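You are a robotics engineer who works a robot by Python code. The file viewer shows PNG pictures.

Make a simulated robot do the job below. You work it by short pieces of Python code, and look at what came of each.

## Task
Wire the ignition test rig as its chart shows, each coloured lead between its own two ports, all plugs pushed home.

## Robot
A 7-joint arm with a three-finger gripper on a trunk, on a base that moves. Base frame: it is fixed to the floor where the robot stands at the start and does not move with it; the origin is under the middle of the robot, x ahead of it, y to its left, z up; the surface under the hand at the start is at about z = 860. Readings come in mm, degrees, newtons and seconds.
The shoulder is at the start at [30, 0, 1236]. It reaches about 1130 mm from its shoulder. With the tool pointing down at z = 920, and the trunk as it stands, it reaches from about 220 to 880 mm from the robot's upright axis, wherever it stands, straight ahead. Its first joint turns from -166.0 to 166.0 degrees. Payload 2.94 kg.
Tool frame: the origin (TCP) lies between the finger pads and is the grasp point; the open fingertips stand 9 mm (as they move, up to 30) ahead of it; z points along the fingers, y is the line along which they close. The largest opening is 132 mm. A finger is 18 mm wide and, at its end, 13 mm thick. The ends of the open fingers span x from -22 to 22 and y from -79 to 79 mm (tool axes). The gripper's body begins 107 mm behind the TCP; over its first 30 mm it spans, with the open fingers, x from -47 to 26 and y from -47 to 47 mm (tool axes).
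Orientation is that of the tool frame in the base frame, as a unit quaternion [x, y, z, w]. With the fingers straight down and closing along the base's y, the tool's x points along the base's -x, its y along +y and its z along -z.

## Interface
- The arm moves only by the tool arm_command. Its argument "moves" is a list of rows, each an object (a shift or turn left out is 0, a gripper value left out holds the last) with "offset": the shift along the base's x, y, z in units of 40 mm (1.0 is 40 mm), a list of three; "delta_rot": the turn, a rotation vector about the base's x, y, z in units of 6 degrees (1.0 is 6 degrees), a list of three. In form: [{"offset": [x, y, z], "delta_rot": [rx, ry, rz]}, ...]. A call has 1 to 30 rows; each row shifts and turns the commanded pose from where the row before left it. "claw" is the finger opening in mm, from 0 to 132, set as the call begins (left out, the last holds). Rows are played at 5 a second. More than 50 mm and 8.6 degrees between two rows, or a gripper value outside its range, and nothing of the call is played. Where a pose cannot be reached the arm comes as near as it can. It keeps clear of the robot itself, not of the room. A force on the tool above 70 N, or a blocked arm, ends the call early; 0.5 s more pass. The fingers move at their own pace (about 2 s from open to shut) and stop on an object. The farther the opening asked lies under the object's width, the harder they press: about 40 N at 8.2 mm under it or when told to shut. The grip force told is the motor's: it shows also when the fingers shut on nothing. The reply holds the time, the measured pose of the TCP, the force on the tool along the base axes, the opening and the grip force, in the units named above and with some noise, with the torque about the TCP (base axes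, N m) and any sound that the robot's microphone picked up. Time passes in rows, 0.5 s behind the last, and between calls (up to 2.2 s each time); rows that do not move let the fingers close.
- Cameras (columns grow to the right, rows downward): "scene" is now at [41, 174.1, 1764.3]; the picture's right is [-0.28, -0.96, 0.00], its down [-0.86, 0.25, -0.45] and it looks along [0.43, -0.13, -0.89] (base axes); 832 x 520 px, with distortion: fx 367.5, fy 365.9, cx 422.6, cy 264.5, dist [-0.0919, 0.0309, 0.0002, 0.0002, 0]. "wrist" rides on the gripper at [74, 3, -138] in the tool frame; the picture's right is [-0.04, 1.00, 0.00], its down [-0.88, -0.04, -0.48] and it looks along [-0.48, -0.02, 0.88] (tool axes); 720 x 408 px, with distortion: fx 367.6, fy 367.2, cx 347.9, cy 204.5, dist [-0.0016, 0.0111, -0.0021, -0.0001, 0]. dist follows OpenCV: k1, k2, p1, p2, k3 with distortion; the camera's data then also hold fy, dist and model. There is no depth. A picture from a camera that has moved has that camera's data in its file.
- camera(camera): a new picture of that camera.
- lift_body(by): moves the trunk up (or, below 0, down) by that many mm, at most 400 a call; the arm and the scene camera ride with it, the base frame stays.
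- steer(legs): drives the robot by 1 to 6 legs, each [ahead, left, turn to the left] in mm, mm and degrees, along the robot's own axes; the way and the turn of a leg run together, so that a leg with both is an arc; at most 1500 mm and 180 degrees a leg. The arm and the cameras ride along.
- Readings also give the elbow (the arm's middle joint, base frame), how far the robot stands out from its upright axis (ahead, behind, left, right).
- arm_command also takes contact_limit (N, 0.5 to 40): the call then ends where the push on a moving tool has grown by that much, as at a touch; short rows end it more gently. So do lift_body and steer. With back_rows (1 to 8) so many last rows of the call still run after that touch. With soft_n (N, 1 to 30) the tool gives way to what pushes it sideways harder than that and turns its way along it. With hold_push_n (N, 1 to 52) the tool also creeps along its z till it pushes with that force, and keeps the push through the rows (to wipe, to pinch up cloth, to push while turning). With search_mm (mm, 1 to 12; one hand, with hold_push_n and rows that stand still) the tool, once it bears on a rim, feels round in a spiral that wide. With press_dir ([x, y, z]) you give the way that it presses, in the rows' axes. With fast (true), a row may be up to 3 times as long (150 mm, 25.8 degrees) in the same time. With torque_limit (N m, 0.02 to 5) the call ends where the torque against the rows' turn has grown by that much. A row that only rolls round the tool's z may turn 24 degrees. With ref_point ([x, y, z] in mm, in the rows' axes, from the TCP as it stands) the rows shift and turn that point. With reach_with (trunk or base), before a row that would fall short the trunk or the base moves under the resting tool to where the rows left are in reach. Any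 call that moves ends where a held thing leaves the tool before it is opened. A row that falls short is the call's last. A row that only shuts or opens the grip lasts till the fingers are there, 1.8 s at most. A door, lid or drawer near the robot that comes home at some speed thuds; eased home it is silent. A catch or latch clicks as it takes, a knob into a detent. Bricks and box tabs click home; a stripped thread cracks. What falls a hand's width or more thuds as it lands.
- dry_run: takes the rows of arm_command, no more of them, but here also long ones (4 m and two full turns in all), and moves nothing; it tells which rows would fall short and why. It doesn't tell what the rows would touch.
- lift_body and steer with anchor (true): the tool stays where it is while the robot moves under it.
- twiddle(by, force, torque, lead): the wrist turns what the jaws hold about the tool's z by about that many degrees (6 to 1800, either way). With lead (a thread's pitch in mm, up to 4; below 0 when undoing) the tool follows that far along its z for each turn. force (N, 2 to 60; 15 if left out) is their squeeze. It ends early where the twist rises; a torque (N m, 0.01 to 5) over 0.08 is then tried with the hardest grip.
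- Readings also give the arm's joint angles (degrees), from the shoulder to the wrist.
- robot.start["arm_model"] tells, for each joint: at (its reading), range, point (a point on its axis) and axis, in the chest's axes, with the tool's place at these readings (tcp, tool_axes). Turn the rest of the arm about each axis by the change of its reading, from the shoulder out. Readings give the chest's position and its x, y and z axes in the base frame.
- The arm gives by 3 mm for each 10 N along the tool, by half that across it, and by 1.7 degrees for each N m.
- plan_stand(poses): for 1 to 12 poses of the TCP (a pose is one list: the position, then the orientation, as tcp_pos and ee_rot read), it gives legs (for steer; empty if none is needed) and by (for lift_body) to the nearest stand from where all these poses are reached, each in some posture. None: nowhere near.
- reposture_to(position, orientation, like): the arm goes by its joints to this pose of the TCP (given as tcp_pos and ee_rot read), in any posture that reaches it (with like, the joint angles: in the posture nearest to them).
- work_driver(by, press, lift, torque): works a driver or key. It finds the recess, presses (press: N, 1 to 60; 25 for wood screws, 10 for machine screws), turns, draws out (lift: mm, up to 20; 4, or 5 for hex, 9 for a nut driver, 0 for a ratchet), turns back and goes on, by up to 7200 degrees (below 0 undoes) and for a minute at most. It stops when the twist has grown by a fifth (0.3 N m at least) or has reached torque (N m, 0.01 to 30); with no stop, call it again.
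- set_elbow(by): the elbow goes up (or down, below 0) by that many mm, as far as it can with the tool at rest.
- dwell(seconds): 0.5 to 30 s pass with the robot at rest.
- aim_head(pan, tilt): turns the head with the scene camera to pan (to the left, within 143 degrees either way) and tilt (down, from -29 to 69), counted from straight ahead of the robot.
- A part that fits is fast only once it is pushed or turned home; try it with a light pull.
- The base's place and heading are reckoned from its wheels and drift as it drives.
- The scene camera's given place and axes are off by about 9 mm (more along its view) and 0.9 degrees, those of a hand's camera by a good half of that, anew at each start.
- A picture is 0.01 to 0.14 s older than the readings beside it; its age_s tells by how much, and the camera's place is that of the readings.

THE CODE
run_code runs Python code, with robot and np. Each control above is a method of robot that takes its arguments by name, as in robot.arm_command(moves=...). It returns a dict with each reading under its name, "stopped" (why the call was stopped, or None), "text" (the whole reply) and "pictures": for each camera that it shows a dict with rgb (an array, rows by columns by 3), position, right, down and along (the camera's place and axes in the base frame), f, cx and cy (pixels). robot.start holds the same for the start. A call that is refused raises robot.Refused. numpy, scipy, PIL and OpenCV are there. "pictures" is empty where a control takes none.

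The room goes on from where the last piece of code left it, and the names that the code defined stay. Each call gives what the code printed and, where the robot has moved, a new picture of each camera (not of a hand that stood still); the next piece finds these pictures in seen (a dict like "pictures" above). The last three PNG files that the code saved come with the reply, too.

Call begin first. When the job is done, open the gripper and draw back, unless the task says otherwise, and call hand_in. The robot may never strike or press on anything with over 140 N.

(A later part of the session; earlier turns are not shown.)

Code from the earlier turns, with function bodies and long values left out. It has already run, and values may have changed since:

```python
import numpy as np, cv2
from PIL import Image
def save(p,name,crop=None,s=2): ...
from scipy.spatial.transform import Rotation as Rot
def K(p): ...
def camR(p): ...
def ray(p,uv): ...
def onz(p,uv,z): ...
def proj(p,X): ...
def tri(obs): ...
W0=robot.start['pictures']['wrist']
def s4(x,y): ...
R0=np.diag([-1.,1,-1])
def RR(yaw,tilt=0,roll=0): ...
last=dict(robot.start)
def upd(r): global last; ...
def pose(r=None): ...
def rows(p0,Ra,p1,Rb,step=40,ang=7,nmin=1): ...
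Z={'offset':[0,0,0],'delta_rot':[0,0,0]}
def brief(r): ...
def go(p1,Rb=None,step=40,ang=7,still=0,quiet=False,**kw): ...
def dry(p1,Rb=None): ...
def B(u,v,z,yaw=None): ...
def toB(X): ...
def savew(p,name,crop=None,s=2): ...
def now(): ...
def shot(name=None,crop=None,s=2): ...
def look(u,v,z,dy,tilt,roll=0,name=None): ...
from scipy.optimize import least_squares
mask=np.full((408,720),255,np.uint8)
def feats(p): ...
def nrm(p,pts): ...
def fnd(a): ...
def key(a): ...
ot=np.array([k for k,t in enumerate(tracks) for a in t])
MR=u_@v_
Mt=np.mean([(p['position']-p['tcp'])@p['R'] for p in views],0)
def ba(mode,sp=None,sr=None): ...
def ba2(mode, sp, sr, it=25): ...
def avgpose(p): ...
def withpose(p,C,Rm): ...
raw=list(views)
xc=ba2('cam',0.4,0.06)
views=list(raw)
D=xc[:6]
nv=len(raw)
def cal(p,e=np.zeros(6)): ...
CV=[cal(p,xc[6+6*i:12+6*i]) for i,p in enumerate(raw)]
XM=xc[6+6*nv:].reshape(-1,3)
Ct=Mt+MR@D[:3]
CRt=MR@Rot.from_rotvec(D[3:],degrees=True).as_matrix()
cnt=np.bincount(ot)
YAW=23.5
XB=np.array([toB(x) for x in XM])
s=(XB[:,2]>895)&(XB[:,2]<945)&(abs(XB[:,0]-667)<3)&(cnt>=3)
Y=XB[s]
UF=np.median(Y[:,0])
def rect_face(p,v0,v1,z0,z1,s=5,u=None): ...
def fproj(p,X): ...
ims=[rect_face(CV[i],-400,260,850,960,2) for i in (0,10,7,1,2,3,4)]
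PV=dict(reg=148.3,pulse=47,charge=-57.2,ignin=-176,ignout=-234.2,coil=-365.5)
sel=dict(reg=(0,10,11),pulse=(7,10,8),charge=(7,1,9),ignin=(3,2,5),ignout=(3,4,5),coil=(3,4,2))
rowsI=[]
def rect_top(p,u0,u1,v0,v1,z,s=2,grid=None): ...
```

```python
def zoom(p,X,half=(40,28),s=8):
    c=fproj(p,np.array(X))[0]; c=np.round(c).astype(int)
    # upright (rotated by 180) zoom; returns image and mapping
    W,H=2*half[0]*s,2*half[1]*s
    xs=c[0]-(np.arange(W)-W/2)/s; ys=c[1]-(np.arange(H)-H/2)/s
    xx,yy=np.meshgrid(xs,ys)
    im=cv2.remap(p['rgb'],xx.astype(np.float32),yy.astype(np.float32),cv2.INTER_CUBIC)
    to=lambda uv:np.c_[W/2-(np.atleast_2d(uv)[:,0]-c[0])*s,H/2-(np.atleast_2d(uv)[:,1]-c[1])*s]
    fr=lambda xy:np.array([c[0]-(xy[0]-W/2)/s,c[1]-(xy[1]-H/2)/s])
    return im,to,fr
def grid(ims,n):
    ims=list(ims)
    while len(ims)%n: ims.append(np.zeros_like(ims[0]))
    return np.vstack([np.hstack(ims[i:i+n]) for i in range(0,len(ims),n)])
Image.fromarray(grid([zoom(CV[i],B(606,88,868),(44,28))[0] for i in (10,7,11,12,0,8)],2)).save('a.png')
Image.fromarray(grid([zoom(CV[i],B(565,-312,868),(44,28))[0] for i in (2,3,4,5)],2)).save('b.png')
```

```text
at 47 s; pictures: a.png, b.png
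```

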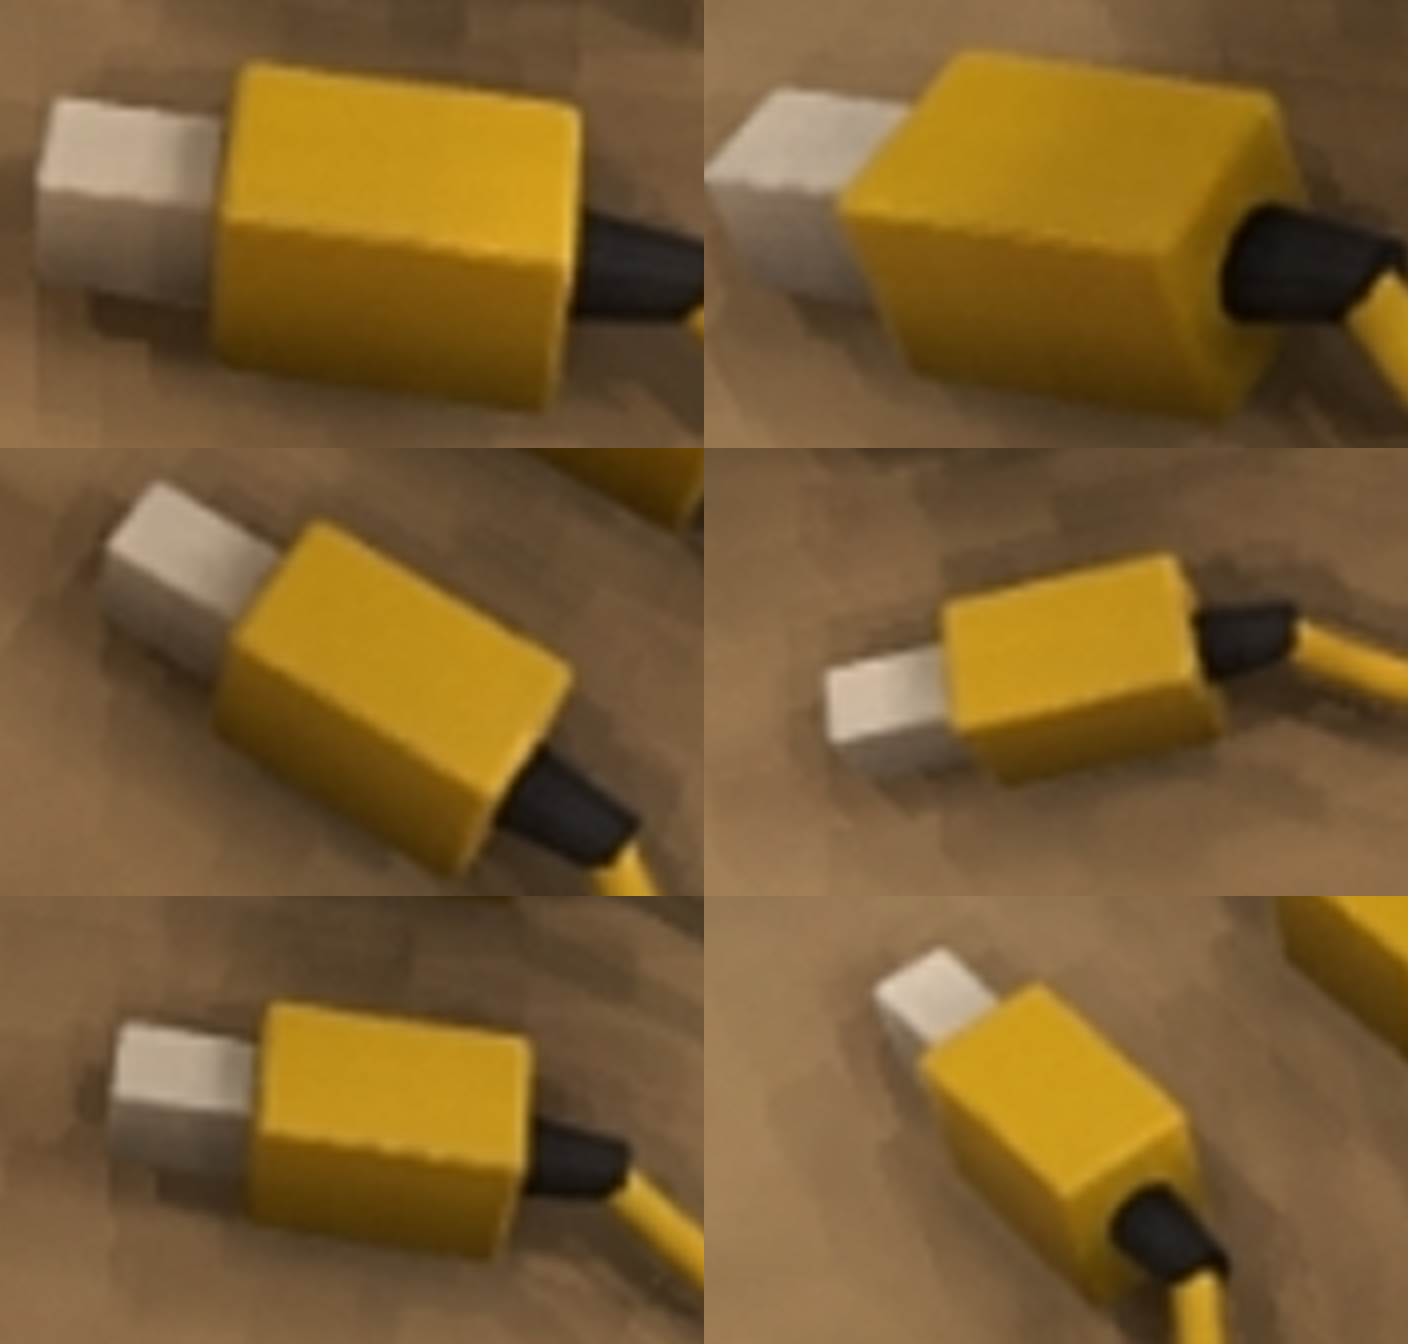

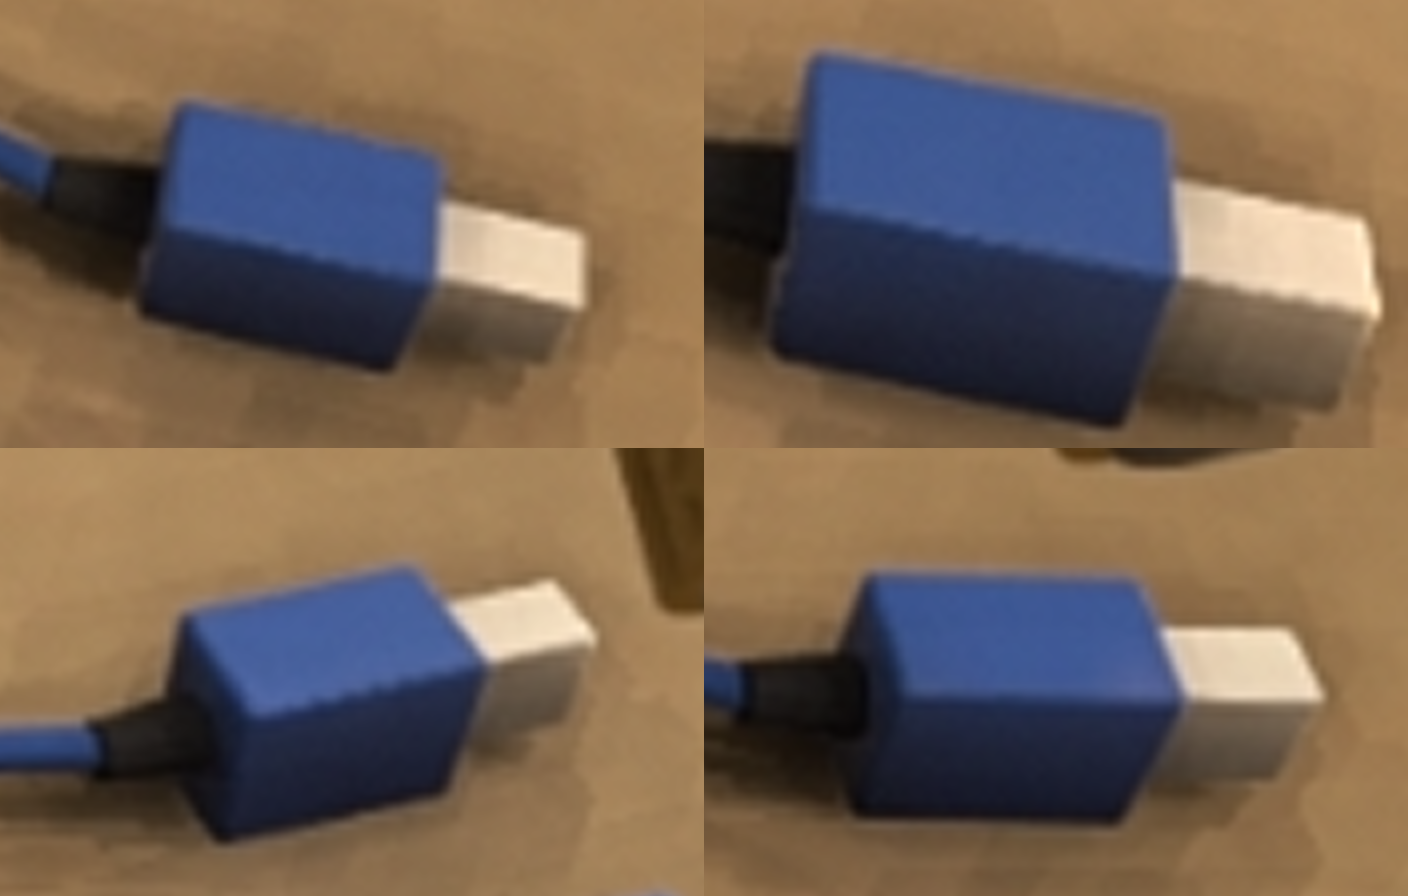

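```python
obs={10:dict(ff=(245,62),rf=(583,107),rn=(572,264),fn=(221,214),bfn=(213,360),brn=(548,412),tf=(57,98),tn=(38,186),tb=(42,288)),
7:dict(ff=(962,50),rf=(1272,92),rn=(1160,255),fn=(838,207),bfn=(912,370),brn=(1222,422),tf=(778,88),tn=(704,180),tb=(762,283)),
11:dict(ff=(320,518),rf=(574,668),rn=(487,800),fn=(230,640),bfn=(213,722),brn=(455,878),tf=(160,481),tn=(105,548),tb=(100,600)),
12:dict(ff=(942,605),rf=(1172,552),rn=(1198,682),fn=(955,735),bfn=(1003,786),brn=(1226,733),tf=(824,672),tn=(832,742)),
0:dict(ff=(270,1002),rf=(532,1040),rn=(526,1168),fn=(257,1135),bfn=(246,1222),brn=(497,1260),tf=(120,1022),tn=(110,1098),tb=(110,1160)),
8:dict(ff=(1040,983),rf=(1187,1118),rn=(1068,1198),fn=(920,1057),brn=(1097,1306),tf=(943,946),tn=(873,992))}
pts={}
for k,(i,o) in enumerate(obs.items()):
    _,to,fr=zoom(CV[i],B(606,88,868),(44,28))
    for n,xy in o.items(): pts.setdefault(n,[]).append((CV[i],fr((xy[0]-704*(k%2),xy[1]-448*(k//2)))))
T={}
for n,o in pts.items():
    X,e=tri(o); T[n]=toB(X); print(n,toB(X),np.abs(e).max())
d=lambda a,b:round(np.linalg.norm(T[a]-T[b]),2)
print('len',d('ff','rf'),d('fn','rn'),'wid',d('ff','fn'),d('rf','rn'),'h',d('fn','bfn'),d('rn','brn'),'nose w',d('tf','tn'),'nose h',d('tn','tb'))
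```

```text
ff [614.32  94.26 876.48] 0.4
rf [606.84  71.83 876.97] 0.4
rn [594.12  75.93 876.67] 0.9
fn [601.43  98.39 876.32] 0.8
bfn [601.72  98.25 859.95] 0.6
brn [594.45  76.05 860.16] 0.3
tf [615.72 107.79 873.42] 0.4
tn [608.32 110.16 873.06] 0.3
tb [608.76 109.92 861.85] 1.0
len 23.65 23.63 wid 13.54 13.38 h 16.38 16.52 nose w 7.77 nose h 11.22
at 47 s; pictures: none, as the robot has not moved
```

```python
ZT=860.0
def grip(w,n=1):
    r=upd(robot.arm_command(moves=[Z]*n,claw=w)); return r
def cshot(name=None,crop=None,s=2,wait=0.6):
    if wait: upd(robot.dwell(seconds=wait))
    r=robot.camera(camera='wrist'); p=dict(r['pictures']['wrist'])
    p['tcp'],p['R']=pose(); p['gap']=last['finger_gap']
    q=cal(p); shots.append(q)
    if name: savew(q,name,crop,s)
    return q
shots=[]
go(B(450,-60,1020),RR(YAW,0))
r=grip(30,3); print(r['text'])
f30=cshot('a.png')
r=grip(14,3); brief(r)
f14=cshot('b.png')
sc=robot.camera(camera='scene')['pictures']['scene']
c=proj(sc,pose()[0])[0].astype(int); print(c)
save(sc,'c.png',(c[0]-90,c[1]-110,c[0]+90,c[1]+50),6)
```

```text
t 49.1 tcp [439.2, 124.2, 1018.1] F [0.1, 0.7, -0.2] T [-0.02, -0.01, -0.01] gap 132.0 0.0 stop None
time_s: 51.2
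tcp_pos: [438.4, 125.1, 1018.3]
ee_rot: [-0.202, 0.979, 0.0, -0.002]
force: [-0.4, 0.3, 0.2]
mean force: [-0.01, -0.13, -0.2]
torque: [-0.02, -0.01, 0.0]
finger_gap: 29.3
finger_force: 0.1
joint angles: [-16.7, 22.4, -5.0, 134.5, 0.3, 28.0, -6.9]
elbow: [212.6, 54.6, 1632.8]
joints allow a turn about the tool's z of: [180.0, -160.0]
trunk travel left (down, up): [-290.0, 250.0]
robot x, y, heading: [4.3, -0.4, 0.2]
stands out: [501.0, 270.0, 278.0, 270.0]
chest position: [5.4, 2.4, 1225.1]
chest axes: [[1.0, 0.0, -0.0038], [0.0, 1.0, -0.0019], [0.0038, 0.0019, 1.0]]
head pan, tilt: [-16.0, 63.2]
t 53.2 tcp [438.2, 125.5, 1018.8] F [0.0, 0.4, -0.9] T [0.0, -0.01, -0.01] gap 14.1 0.1 stop None
[394 254]
at 54 s; pictures: scene, wrist, a.png, b.png, c.png
```

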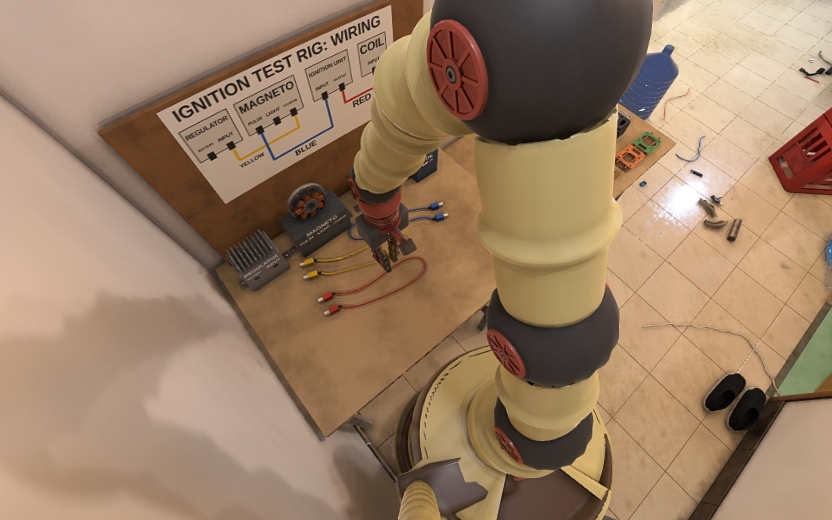

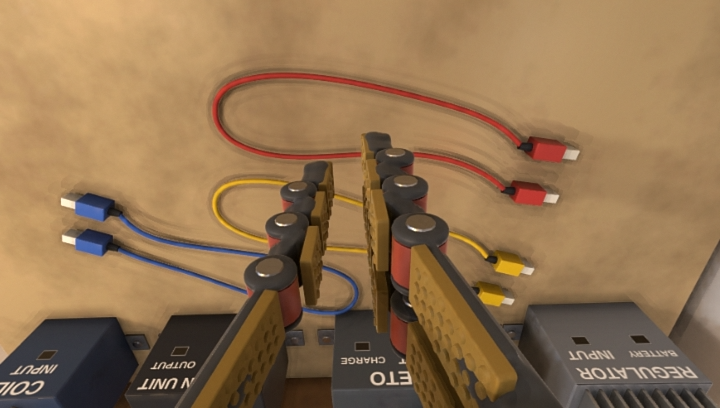

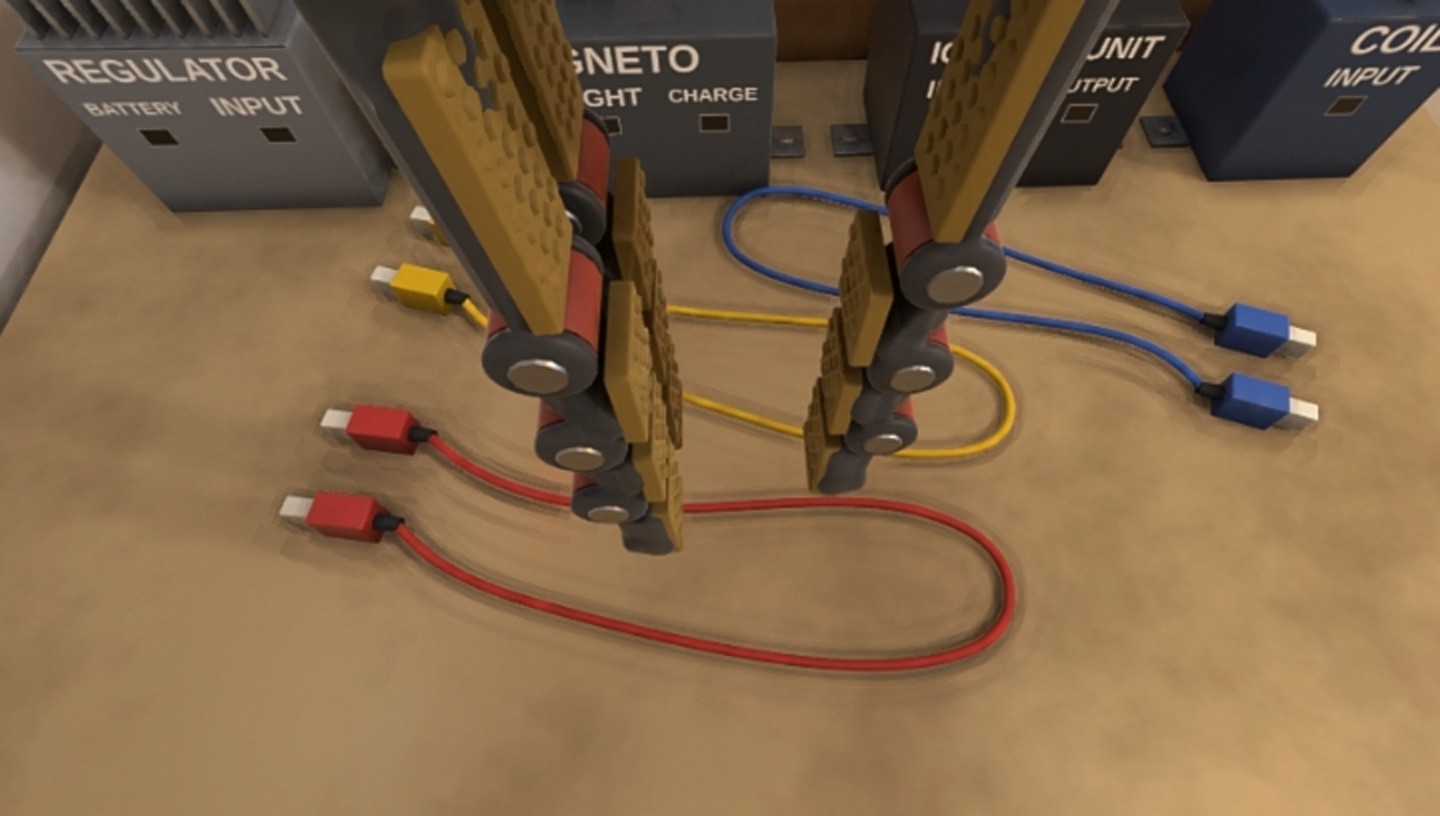

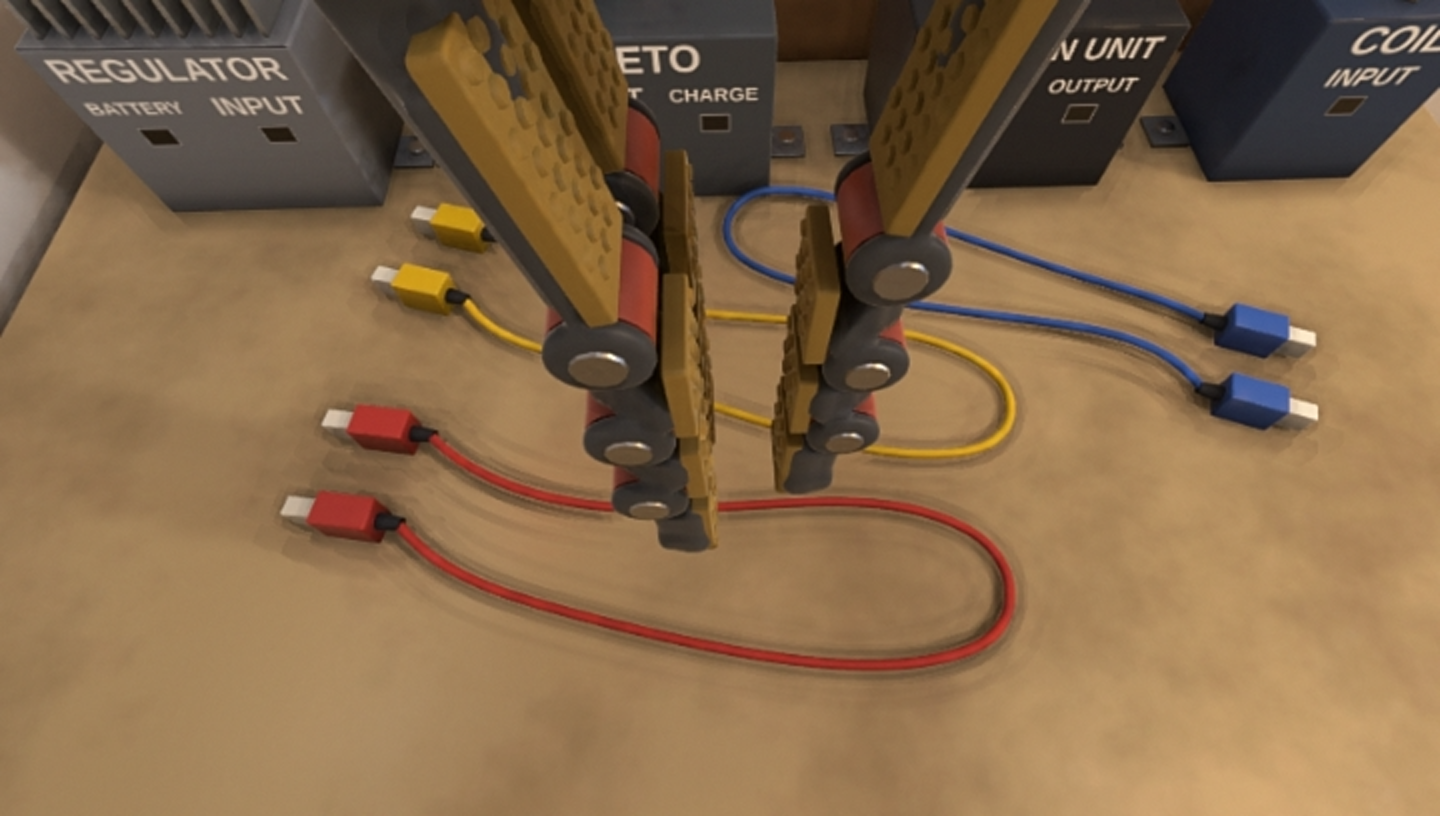

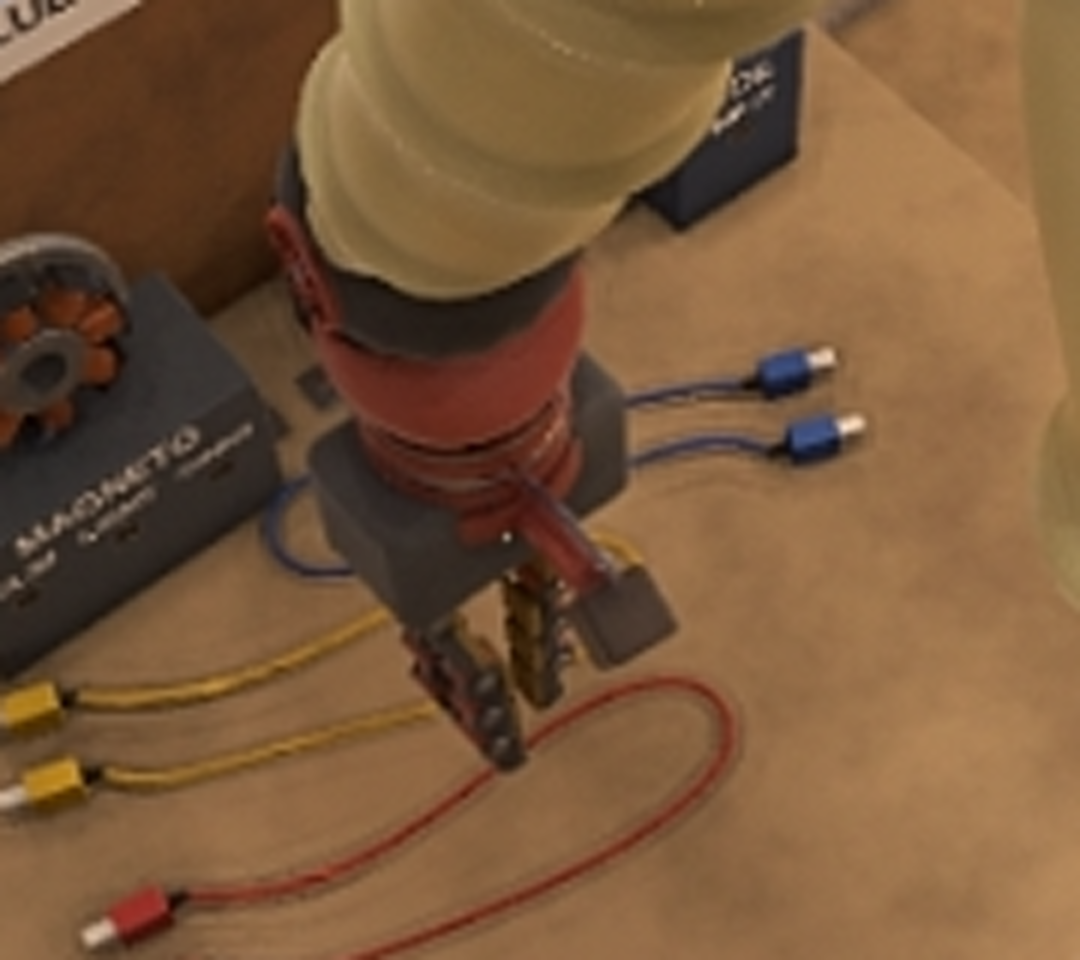

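```python
def up2(x,y): return np.array([719.5-(x+.5)/2,407.5-(y+.5)/2])
def toolcam(p): return withpose(p,Ct,CRt)
def onplane(p,uv,n,c):
    o,d=ray(p,uv); n=np.array(n,float); return o+d*(c-o@n)/(d@n)
tc=toolcam(f14)
for nm,xy,x in [('dbl14',(717,547),22),('dbl29',(682,549),22),('sgl14',(779,490),9),('sgl29',(810,490),9),('dbl14 out',(661,543),22),('sgl14 out',(830,486),9),('dbl132',(423,527),22),('sgl132',(1055,445),9),('knuckle3',(612,500),22),('knuckle2',(585,440),22),('knuckle1',(542,352),22),('pad top',(703,495),22)]:
    print(nm,onplane(tc,up2(*xy),[1,0,0],x))
# plug model: origin at centre of body's front face; a along nose, w wide, n narrow
BL,BW,BN=23.8,16.6,13.6; NL,NW,NN=13.0,11.5,7.9
def box(a0,a1,w,n):
    V=np.array([[a,y,z] for a in(a0,a1) for y in(-w/2,w/2) for z in(-n/2,n/2)])
    E=[(i,j) for i in range(8) for j in range(i+1,8) if (V[i]!=V[j]).sum()==1]
    return V,E
def plugR(yaw,roll,pitch=0):  # yaw in bench frame; roll 0 = wide side down (as for the port)
    return (Rot.from_euler('z',YAW+yaw,degrees=True)*Rot.from_euler('y',-pitch,degrees=True)*Rot.from_euler('x',roll,degrees=True)).as_matrix()
def draw(p,X,Rp,half=(44,28),s=6,lines=True):
    im,to,fr=zoom(p,X-Rp[:,0]*7,half,s); im=im.copy()
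    if lines:
      for V,E in (box(-BL,0,BW,BN),box(0,NL,NW,NN)):
        q=to(fproj(p,X+V@Rp.T))
        for i,j in E: cv2.line(im,tuple(np.round(q[i]*8).astype(int).tolist()),tuple(np.round(q[j]*8).astype(int).tolist()),(0,255,0),1,cv2.LINE_AA,3)
    return im
def colmask(p,col):
    h=cv2.cvtColor(p['rgb'],cv2.COLOR_RGB2HSV).astype(int); H,S,V=h[...,0],h[...,1],h[...,2]
    if col=='red': return ((H<6)|(H>170))&(S>130)&(V>40)
    if col=='blue': return (H>100)&(H<130)&(S>70)&(V>25)
    if col=='yel': return (H>15)&(H<32)&(S>195)&(V>60)
init=dict(y1=(606,96.5,72),y2=(647,85,72),r1=(491,110,81),r2=(532,103,81),b1=(523,-305,-108),b2=(562,-321,-108))
ims=[]
for n,(u,v,yw) in init.items():
    for p in (f14,CV[14]): ims.append(draw(p,B(u,v,ZT+BW/2),plugR(yw,90),(30,20),6))
Image.fromarray(grid(ims,4)).save('a.png')
```

```text
dbl14 [22.    7.31 24.87]
dbl29 [22.   15.17 25.31]
sgl14 [ 9.   -7.49 24.54]
sgl29 [  9.   -14.81  25.25]
dbl14 out [22.   19.46 20.52]
sgl14 out [  9.   -19.28  23.24]
dbl132 [22.   65.06  4.67]
sgl132 [  9.   -65.06   4.86]
knuckle3 [22.   26.3  -5.78]
knuckle2 [ 22.    26.78 -31.4 ]
knuckle1 [ 22.    27.67 -56.81]
pad top [22.    9.26 -6.56]
at 54 s; pictures: a.png
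```

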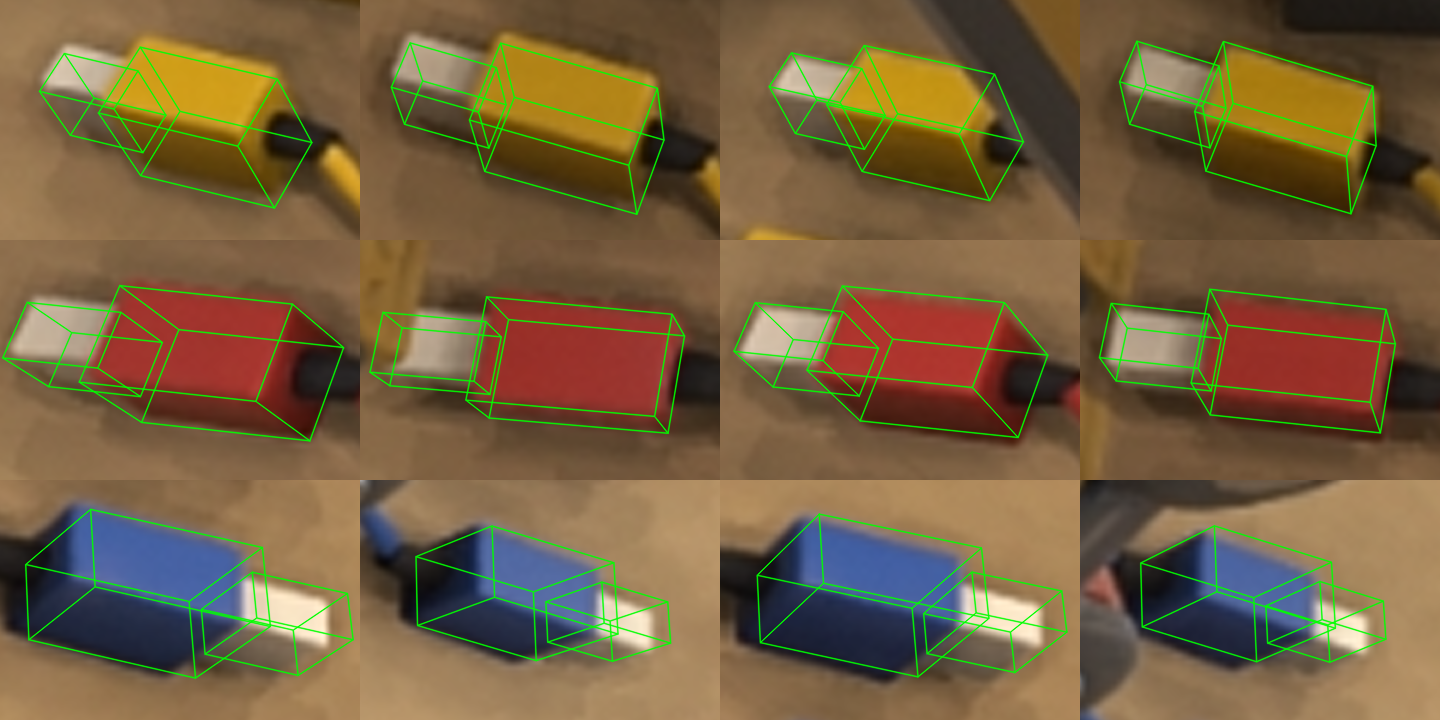

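```python
from scipy.ndimage import map_coordinates, gaussian_filter
DIM=np.array([23.8,16.6,13.6,13.0,11.5,7.9])
def boxes(dim): return [(-dim[0],0,dim[1],dim[2]),(0,dim[3],dim[4],dim[5])]
def samples(dim,n=10):
    P=[];Tn=[]
    for b in boxes(dim):
        V,E=box(*b)
        for i,j in E:
            for t in np.linspace(.15,.85,n): P.append(V[i]*(1-t)+V[j]*t); Tn.append((V[j]-V[i])/np.linalg.norm(V[j]-V[i]))
    return np.array(P),np.array(Tn)
def hit(P,o,lo,hi):
    d=o-P
    with np.errstate(divide='ignore',invalid='ignore'):
        t1=(lo-P)/d;t2=(hi-P)/d
    tn=np.nanmax(np.minimum(t1,t2),1); tf=np.nanmin(np.maximum(t1,t2),1)
    return (tf>np.maximum(tn,0))&(tn<1)
def visible(p,X,Rp,dim,P,held=False):
    o=(p['position']-X)@Rp; vis=np.ones(len(P),bool)
    for a0,a1,w,n in boxes(dim):
        vis&=~hit(P,o,np.array([a0,-w/2,-n/2])+.05,np.array([a1,w/2,n/2])-.05)
    vis&=~hit(P,o,np.array([-dim[0]-11,-4,-4]),np.array([-dim[0]-.1,4,4]))
    # fingers
    Pt=(X+P@Rp.T-p['tcp'])@p['R']; g=p['gap']/2
    if g<30:
        for lo,hi in [([3,g+1.5,-70],[23,g+20,28]),([-23,g+1.5,-70],[-3,g+20,28]),([-10,-g-20,-70],[10,-g-1.5,28])]:
            vis&=~hit(Pt,Ct,np.array(lo,float),np.array(hi,float))
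    uv=fproj(p,X+P@Rp.T); vis&=(uv[:,0]>3)&(uv[:,0]<716)&(uv[:,1]>3)&(uv[:,1]<404)
    if g>=60:
        k=np.clip(np.round(uv).astype(int),0,[719,407]); vis&=mask[k[:,1],k[:,0]]>0
    return vis
def lab(p):
    if 'lab' not in p:
        L=cv2.cvtColor(p['rgb'].astype(np.float32)/255,cv2.COLOR_RGB2Lab); p['lab']=np.stack([gaussian_filter(L[...,c],0.6) for c in range(3)])
    return p['lab']
def fitplug(ps,X,Rp,free='table',dim=None,fitdim=False,rng=(5,4,3,2,1.5,1.5,1.2),pri=None,verbose=True):
    dim=(DIM if dim is None else dim).copy(); X=np.array(X,float); Rp=Rp.copy()
    for R_ in rng:
        P,Tn=samples(dim); O=[]
        for p in ps:
            vis=visible(p,X,Rp,dim,P); idx=np.where(vis)[0]
            if not len(idx): continue
            uv=fproj(p,X+P[idx]@Rp.T); t=fproj(p,X+(P[idx]+Tn[idx])@Rp.T)-uv; tl=np.linalg.norm(t,axis=1); t/=tl[:,None]; nn=np.c_[-t[:,1],t[:,0]]
            ss=np.arange(-R_-.5,R_+.51,.125); L=lab(p); prof=0
            for tt in(-.7,0,.7):
                q=uv[:,None]+nn[:,None]*ss[None,:,None]+t[:,None]*tt
                prof=prof+np.stack([map_coordinates(L[c],[q[...,1],q[...,0]],order=1,mode='nearest') for c in range(3)],-1)/3
            g=np.linalg.norm(prof[:,8:]-prof[:,:-8],axis=-1); s2=ss[4:-4]
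            k=np.argmax(g*np.exp(-(s2/(1.6*R_))**2),1); gm=g[np.arange(len(k)),k]
            ok=(k>0)&(k<len(s2)-1)&(gm>1.2)
            O.append((p,idx[ok],(uv+nn*s2[k][:,None])[ok],nn[ok],(np.minimum(gm,8)/8*np.minimum(tl/np.max(tl)*1.5,1))[ok]))
        def ap(x):
            if free=='table': return X+np.r_[x[:2],0],Rot.from_rotvec([0,0,x[5]],degrees=True).as_matrix()@Rp
            if free=='yaw': return X+x[:3],Rot.from_rotvec([0,0,x[5]],degrees=True).as_matrix()@Rp
            if free=='pos': return X+x[:3],Rp
            return X+x[:3],Rot.from_rotvec(x[3:6],degrees=True).as_matrix()@Rp
        def f(x):
            X1,R1=ap(x); P1=samples(dim+x[6:])[0] if fitdim else P
            r=[(((fproj(p,X1+P1[i]@R1.T)-q)*nn).sum(1)*w) for p,i,q,nn,w in O]
            return np.concatenate(r+[x*0.02]+([pri(X1,R1)] if pri else []))
        s=least_squares(f,np.zeros(12 if fitdim else 6),loss='cauchy',f_scale=R_/4)
        X,Rp=ap(s.x)
        if fitdim: dim=dim+s.x[6:]
    if verbose: print('fit',toB(X),'ypr',ypr(Rp),'n',len(s.fun),'med',np.median(np.abs(s.fun)).round(2),dim if fitdim else '')
    return (X,Rp,dim) if fitdim else (X,Rp)
def ypr(Rp):
    e=Rot.from_matrix(Rp).as_euler('ZYX',degrees=True); return np.array([(e[0]-YAW+180)%360-180,-e[1],e[2]])
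def draw(p,X,Rp,half=(44,28),s=6,lines=True):
    im,to,fr=zoom(p,X-Rp[:,0]*7,half,s); im=im.copy()
    if lines:
        P,Tn=samples(DIM,8); v=visible(p,X,Rp,DIM,P)
        if v.any():
            for q in to(fproj(p,X+P[v]@Rp.T)): cv2.circle(im,tuple(np.round(q*8).astype(int).tolist()),12,(0,255,0),-1,cv2.LINE_AA,3)
    return im
X,Rp,dm=fitplug([CV[i] for i in (10,7,11,12,0,8,14)],B(607.9,96.3,868.3),plugR(72,90),'all',fitdim=True,rng=(3,2,1.5,1.5,1.2))
X,Rp,dm2=fitplug([CV[i] for i in (2,3,4,5,6)],B(562.5,-319,868.3),plugR(-108,90),'all',fitdim=True)
X,Rp,dm3=fitplug([CV[i] for i in (2,3,4,5,6)],B(523.5,-303,868.3),plugR(-108,90),'all',fitdim=True)
Image.fromarray(grid([draw(CV[i],X,Rp) for i in (2,3,4,5)],2)).save('a.png')
```

```text
fit [608.    96.48 868.06] ypr [72.12  0.16 89.06] n 915 med 0.07 [23.96 17.2  13.57 13.14 11.06  7.73]
fit [ 559.68 -315.52  868.93] ypr [-112.31    0.33   91.68] n 645 med 0.08 [23.38 17.44 13.1  13.14 11.51  7.62]
fit [ 522.31 -300.45  868.91] ypr [-112.22    0.51   90.92] n 602 med 0.07 [23.27 17.6  13.21 13.24 11.27  7.66]
at 54 s; pictures: a.png
```

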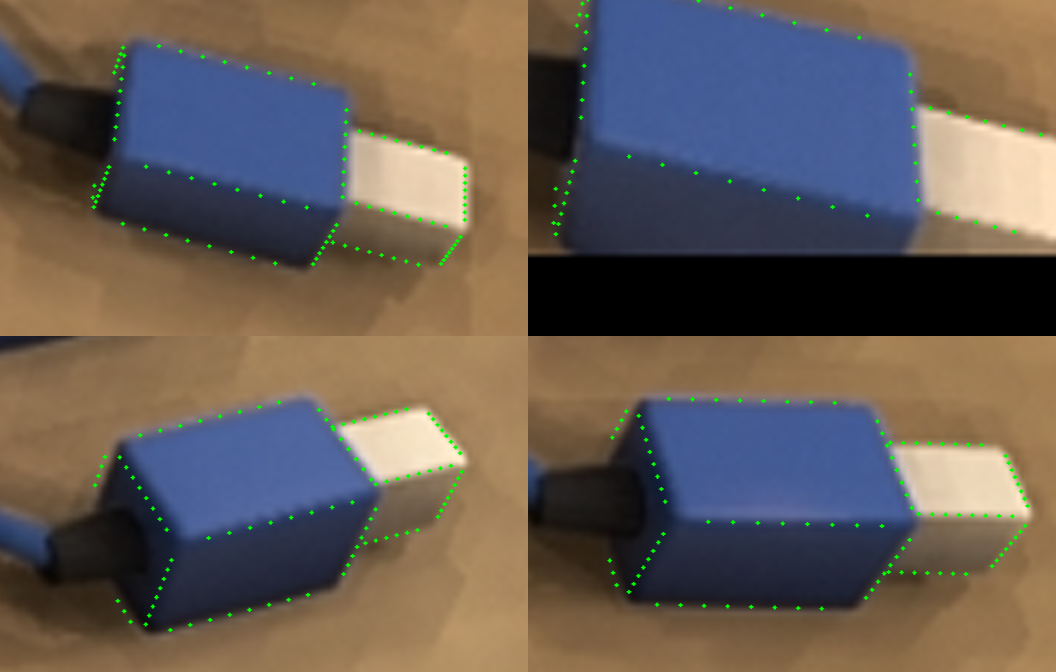

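```python
DIM=np.array([23.7,17.3,13.4,13.1,11.3,7.7]); BW,BN=17.6,14.0
def go(p1,Rb=None,step=40,ang=7,still=0,quiet=False,**kw):
    p0,Ra=pose()
    if Rb is None: Rb=Ra
    m=rows(p0,Ra,p1,Rb,step,ang)+[Z]*still
    while m:
        r=upd(robot.arm_command(moves=m[:30],**kw)); m=m[30:]
        if r['stopped']: break
    p,Rm=pose(); e=np.linalg.norm(p-p1); ea=np.degrees(Rot.from_matrix(Rm@Rb.T).magnitude())
    if not quiet: brief(r)
    if r['stopped'] or e>5 or ea>2:
        print('!! err',round(e,1),round(ea,1),r['stopped'],[l for l in r['text'].split('\n') if ':' not in l or 'short' in l or 'sound' in l])
        if 'contact_limit' not in kw: raise SystemExit
    return r
def brief(r):
    p,Rm=pose(r)
    print('t',r['time_s'],'uvz',toB(p).round(1),'ypr',ypr(Rm@R0).round(1),'F(uvz)',toB(r.get('mean force',r['force'])).round(1),'T',r['torque'],'gap',r['finger_gap'],r['finger_force'],'J',r['joint angles'],'stop',r['stopped'],[ (k,r[k]) for k in r if 'sound' in k or 'heard' in k])
def RB(yaw,tilt=0,roll=0): return RR(YAW+yaw,tilt,roll)
grip(30,2)
r=go(B(400,20,915),RB(0),still=2); print(r['pictures'].keys())
r=go(B(400,20,897),RB(0),still=2)
r=go(B(400,20,880),RB(0),step=1,contact_limit=3); print(r['text'])
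r=now(); brief(r)
p=cshot('a.png'); print(toB(p['position']-p['R']@Ct))
r=go(B(400,20,920),RB(0),still=2)
```

```text
t 56.5 uvz [399.3  20.  915.7] ypr [-0.3 -0.1  0.1] F(uvz) [-0.1  0.5 -0.3] T [-0.03, 0.01, 0.05] gap 30.1 0.1 J [-28.2, 29.4, 3.6, 138.5, 1.0, 8.4, 4.0] stop None []
dict_keys([])
t 57.5 uvz [401.4  20.3 896.2] ypr [ 0.2  0.2 -0.3] F(uvz) [ 0.1 -0.1 -0.2] T [0.0, 0.03, 0.03] gap 30.1 0.0 J [-28.5, 32.6, 4.8, 137.3, -2.7, 4.9, 7.4] stop None []
t 59.8 uvz [399.2  18.5 890.5] ypr [ 0.2  0.2 -0.3] F(uvz) [0.4 0.5 0.1] T [-0.01, 0.0, 0.01] gap 30.1 0.0 J [-28.4, 33.3, 5.4, 137.0, -3.1, 3.9, 7.8] stop stopped in row 9: the force on the tool changed by as much as was asked; the commanded pose now lies on the row's line, as far along as the tool got []
!! err 10.6 0.4 stopped in row 9: the force on the tool changed by as much as was asked; the commanded pose now lies on the row's line, as far along as the tool got []
time_s: 59.8
tcp_pos: [358.7, 176.1, 890.5]
ee_rot: [-0.205, 0.979, -0.002, 0.002]
force: [0.2, 0.6, 0.1]
torque: [-0.01, 0.0, 0.01]
finger_gap: 30.1
finger_force: 0.0
joint angles: [-28.4, 33.3, 5.4, 137.0, -3.1, 3.9, 7.8]
elbow: [287.7, 140.3, 1569.3]
joints allow a turn about the tool's z of: [170.0, -180.0]
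trunk travel left (down, up): [-298.0, 242.0]
robot x, y, heading: [4.3, -0.4, 0.2]
stands out: [417.0, 270.0, 279.0, 270.0]
chest position: [4.0, 2.9, 1233.2]
chest axes: [[1.0, 0.0, -0.0038], [0.0, 1.0, -0.0027], [0.0038, 0.0027, 1.0]]
head pan, tilt: [-16.0, 63.2]
stopped in row 9: the force on the tool changed by as much as was asked; the commanded pose now lies on the row's line, as far along as the tool got
t 60.4 uvz [400.3  17.4 888.9] ypr [ 0.2  0.2 -0.3] F(uvz) [ 0.  0. -0.] T [0.02, 0.01, 0.03] gap 30.1 0.0 J [-28.3, 33.3, 5.4, 136.9, -2.9, 3.9, 7.5] stop None []
[399.77  18.3  889.58]
t 62.0 uvz [401.2  21.4 922. ] ypr [0.2 0.1 0.4] F(uvz) [-0.2  0.3  0.8] T [0.0, 0.01, 0.0] gap 30.1 0.0 J [-28.1, 29.2, 3.6, 138.5, 3.2, 8.4, 1.2] stop None []
at 62 s; pictures: scene, wrist, a.png
```

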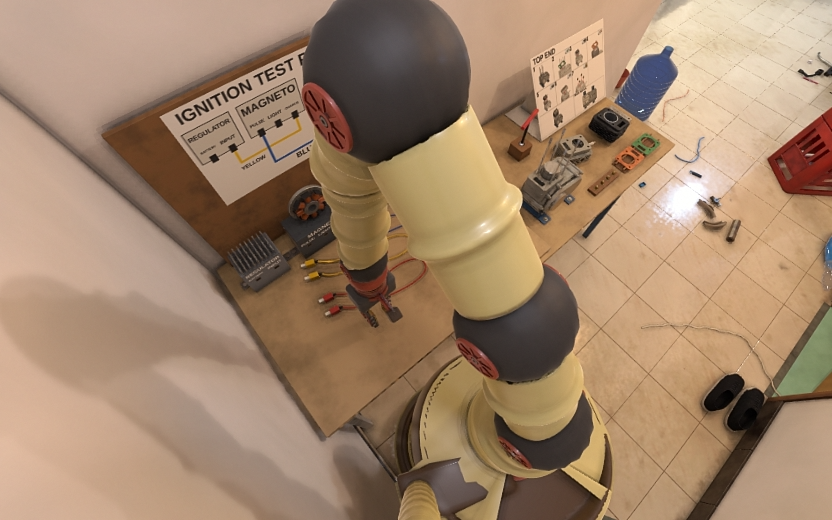

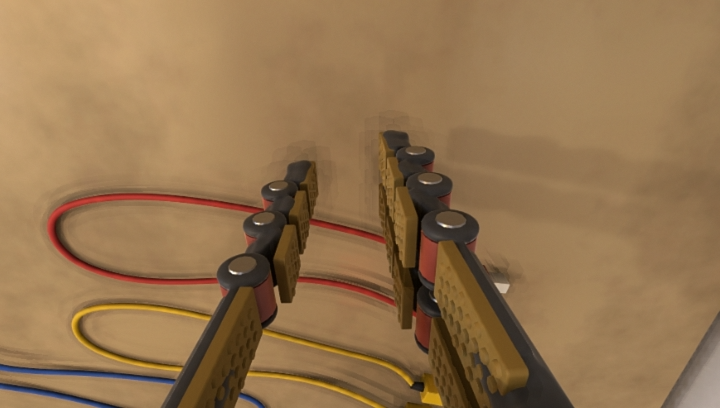

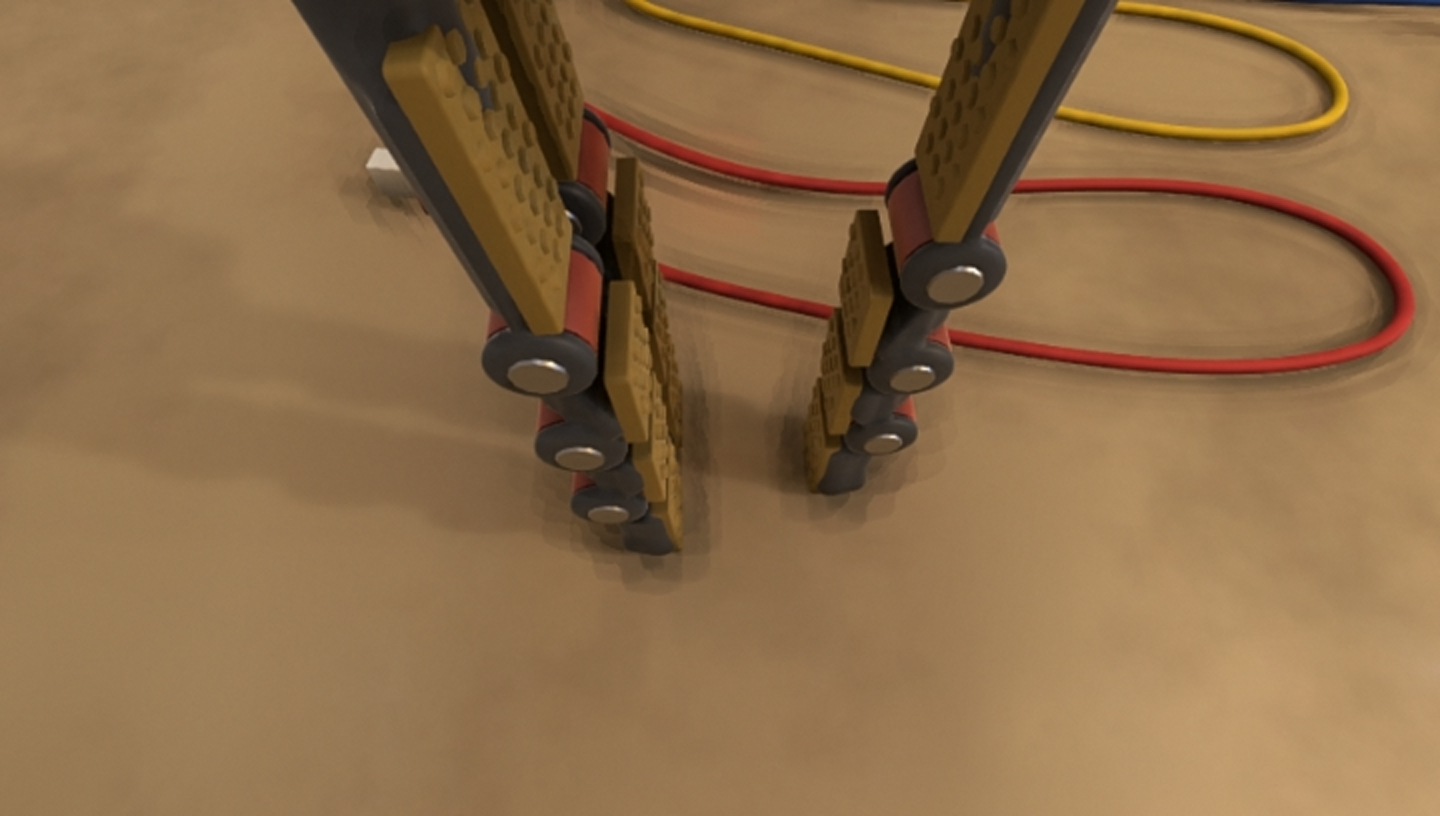

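```python
TIP=29.5
go(B(450,20,1000),RB(0))
r=upd(robot.lift_body(by=-180,anchor=True)); print(r['text'])
cmd=list(pose())
def sync(n=1):
    global cmd
    cmd=list(pose())
def play(m,**kw):
    global cmd
    r=upd(robot.arm_command(moves=m,**kw))
    p,Rm=cmd[0].copy(),cmd[1].copy()
    for x in m:
        p=p+np.array(x.get('offset',[0,0,0]))*40; Rm=Rot.from_rotvec(np.array(x.get('delta_rot',[0,0,0]))*6,degrees=True).as_matrix()@Rm
    pm,Rme=pose(); e=np.linalg.norm(pm-p); ea=np.degrees(Rot.from_matrix(Rme@Rm.T).magnitude())
    F=np.linalg.norm(r.get('mean force',r['force']))
    if r['stopped'] or e>6 or ea>2.5 or any(k in kw for k in('hold_push_n','soft_n','search_mm')):
        cmd=[pm,Rme]; r['bad']=True
        print('!! err',round(e,1),round(ea,1),r['stopped'],[l for l in r['text'].split('\n') if ':' not in l or 'short' in l])
    else:
        k=0.2 if F<2 else 0
        cmd=[p+k*(pm-p),Rot.from_rotvec(k*Rot.from_matrix(Rme@Rm.T).as_rotvec()).as_matrix()@Rm]; r['bad']=False
    for l in r['text'].split('\n'):
        if 'sound' in l or 'heard' in l or 'click' in l or 'thud' in l: print('SOUND',l)
    return r
def go(p1,Rb=None,step=40,ang=7,still=0,quiet=False,**kw):
    p0,Ra=cmd
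    if Rb is None: Rb=Ra
    m=rows(p0,Ra,p1,Rb,step,ang)+[Z]*still
    while m:
        r=play(m[:30],**kw); m=m[30:]
        if r['bad']: break
    if not quiet or r['bad']: brief(r)
    if r['bad'] and 'contact_limit' not in kw: raise SystemExit
    return r
def grip(w,n=1): return play([Z]*n,claw=w)
grip(60,2)
go(B(488,95,990),RB(81),still=2)
p=cshot('a.png')
r1=fitplug([p],B(491,110,ZT+8.6),plugR(81,90)); r2=fitplug([p],B(532,103,ZT+8.6),plugR(81,90))
Image.fromarray(grid([draw(p,*r1),draw(p,*r2)],2)).save('b.png')
```

```text
t 63.0 uvz [ 450.9   19.8 1002. ] ypr [ 0.2 -0.1  0.1] F(uvz) [0.5 0.1 0.2] T [-0.01, 0.02, -0.02] gap 30.1 0.0 J [-27.7, 23.5, -1.7, 133.7, 0.3, 24.5, 3.7] stop None []
time_s: 66.2
tcp_pos: [405.6, 197.8, 1001.8]
ee_rot: [-0.205, 0.979, 0.001, -0.001]
force: [-1.0, 0.5, -0.4]
torque: [-0.01, -0.01, -0.03]
finger_gap: 30.1
finger_force: 0.0
joint angles: [-27.7, 9.4, -10.3, 130.1, 0.1, 50.9, 3.9]
elbow: [96.4, 34.0, 1498.7]
trunk travel left (down, up): [-118.0, 422.0]
robot x, y, heading: [4.3, -0.4, 0.2]
stands out: [470.0, 270.0, 278.0, 270.0]
chest position: [2.9, 2.8, 1053.5]
chest axes: [[1.0, 0.0, -0.0028], [0.0, 1.0, -0.0021], [0.0028, 0.0021, 1.0]]
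head pan, tilt: [-16.0, 63.2]
t 70.5 uvz [488.7  94.2 988.7] ypr [80.7  0.1  0.1] F(uvz) [0.4 0.3 0. ] T [0.02, -0.02, 0.0] gap 59.8 0.1 J [-36.4, 14.3, -7.7, 122.8, 0.2, 50.5, -67.9] stop None []
fit [490.94 108.61 868.6 ] ypr [79.48 -0.   90.  ] n 116 med 0.17 
fit [530.58 101.65 868.6 ] ypr [78.72 -0.   90.  ] n 134 med 0.16
at 71 s; pictures: scene, wrist, a.png, b.png
```

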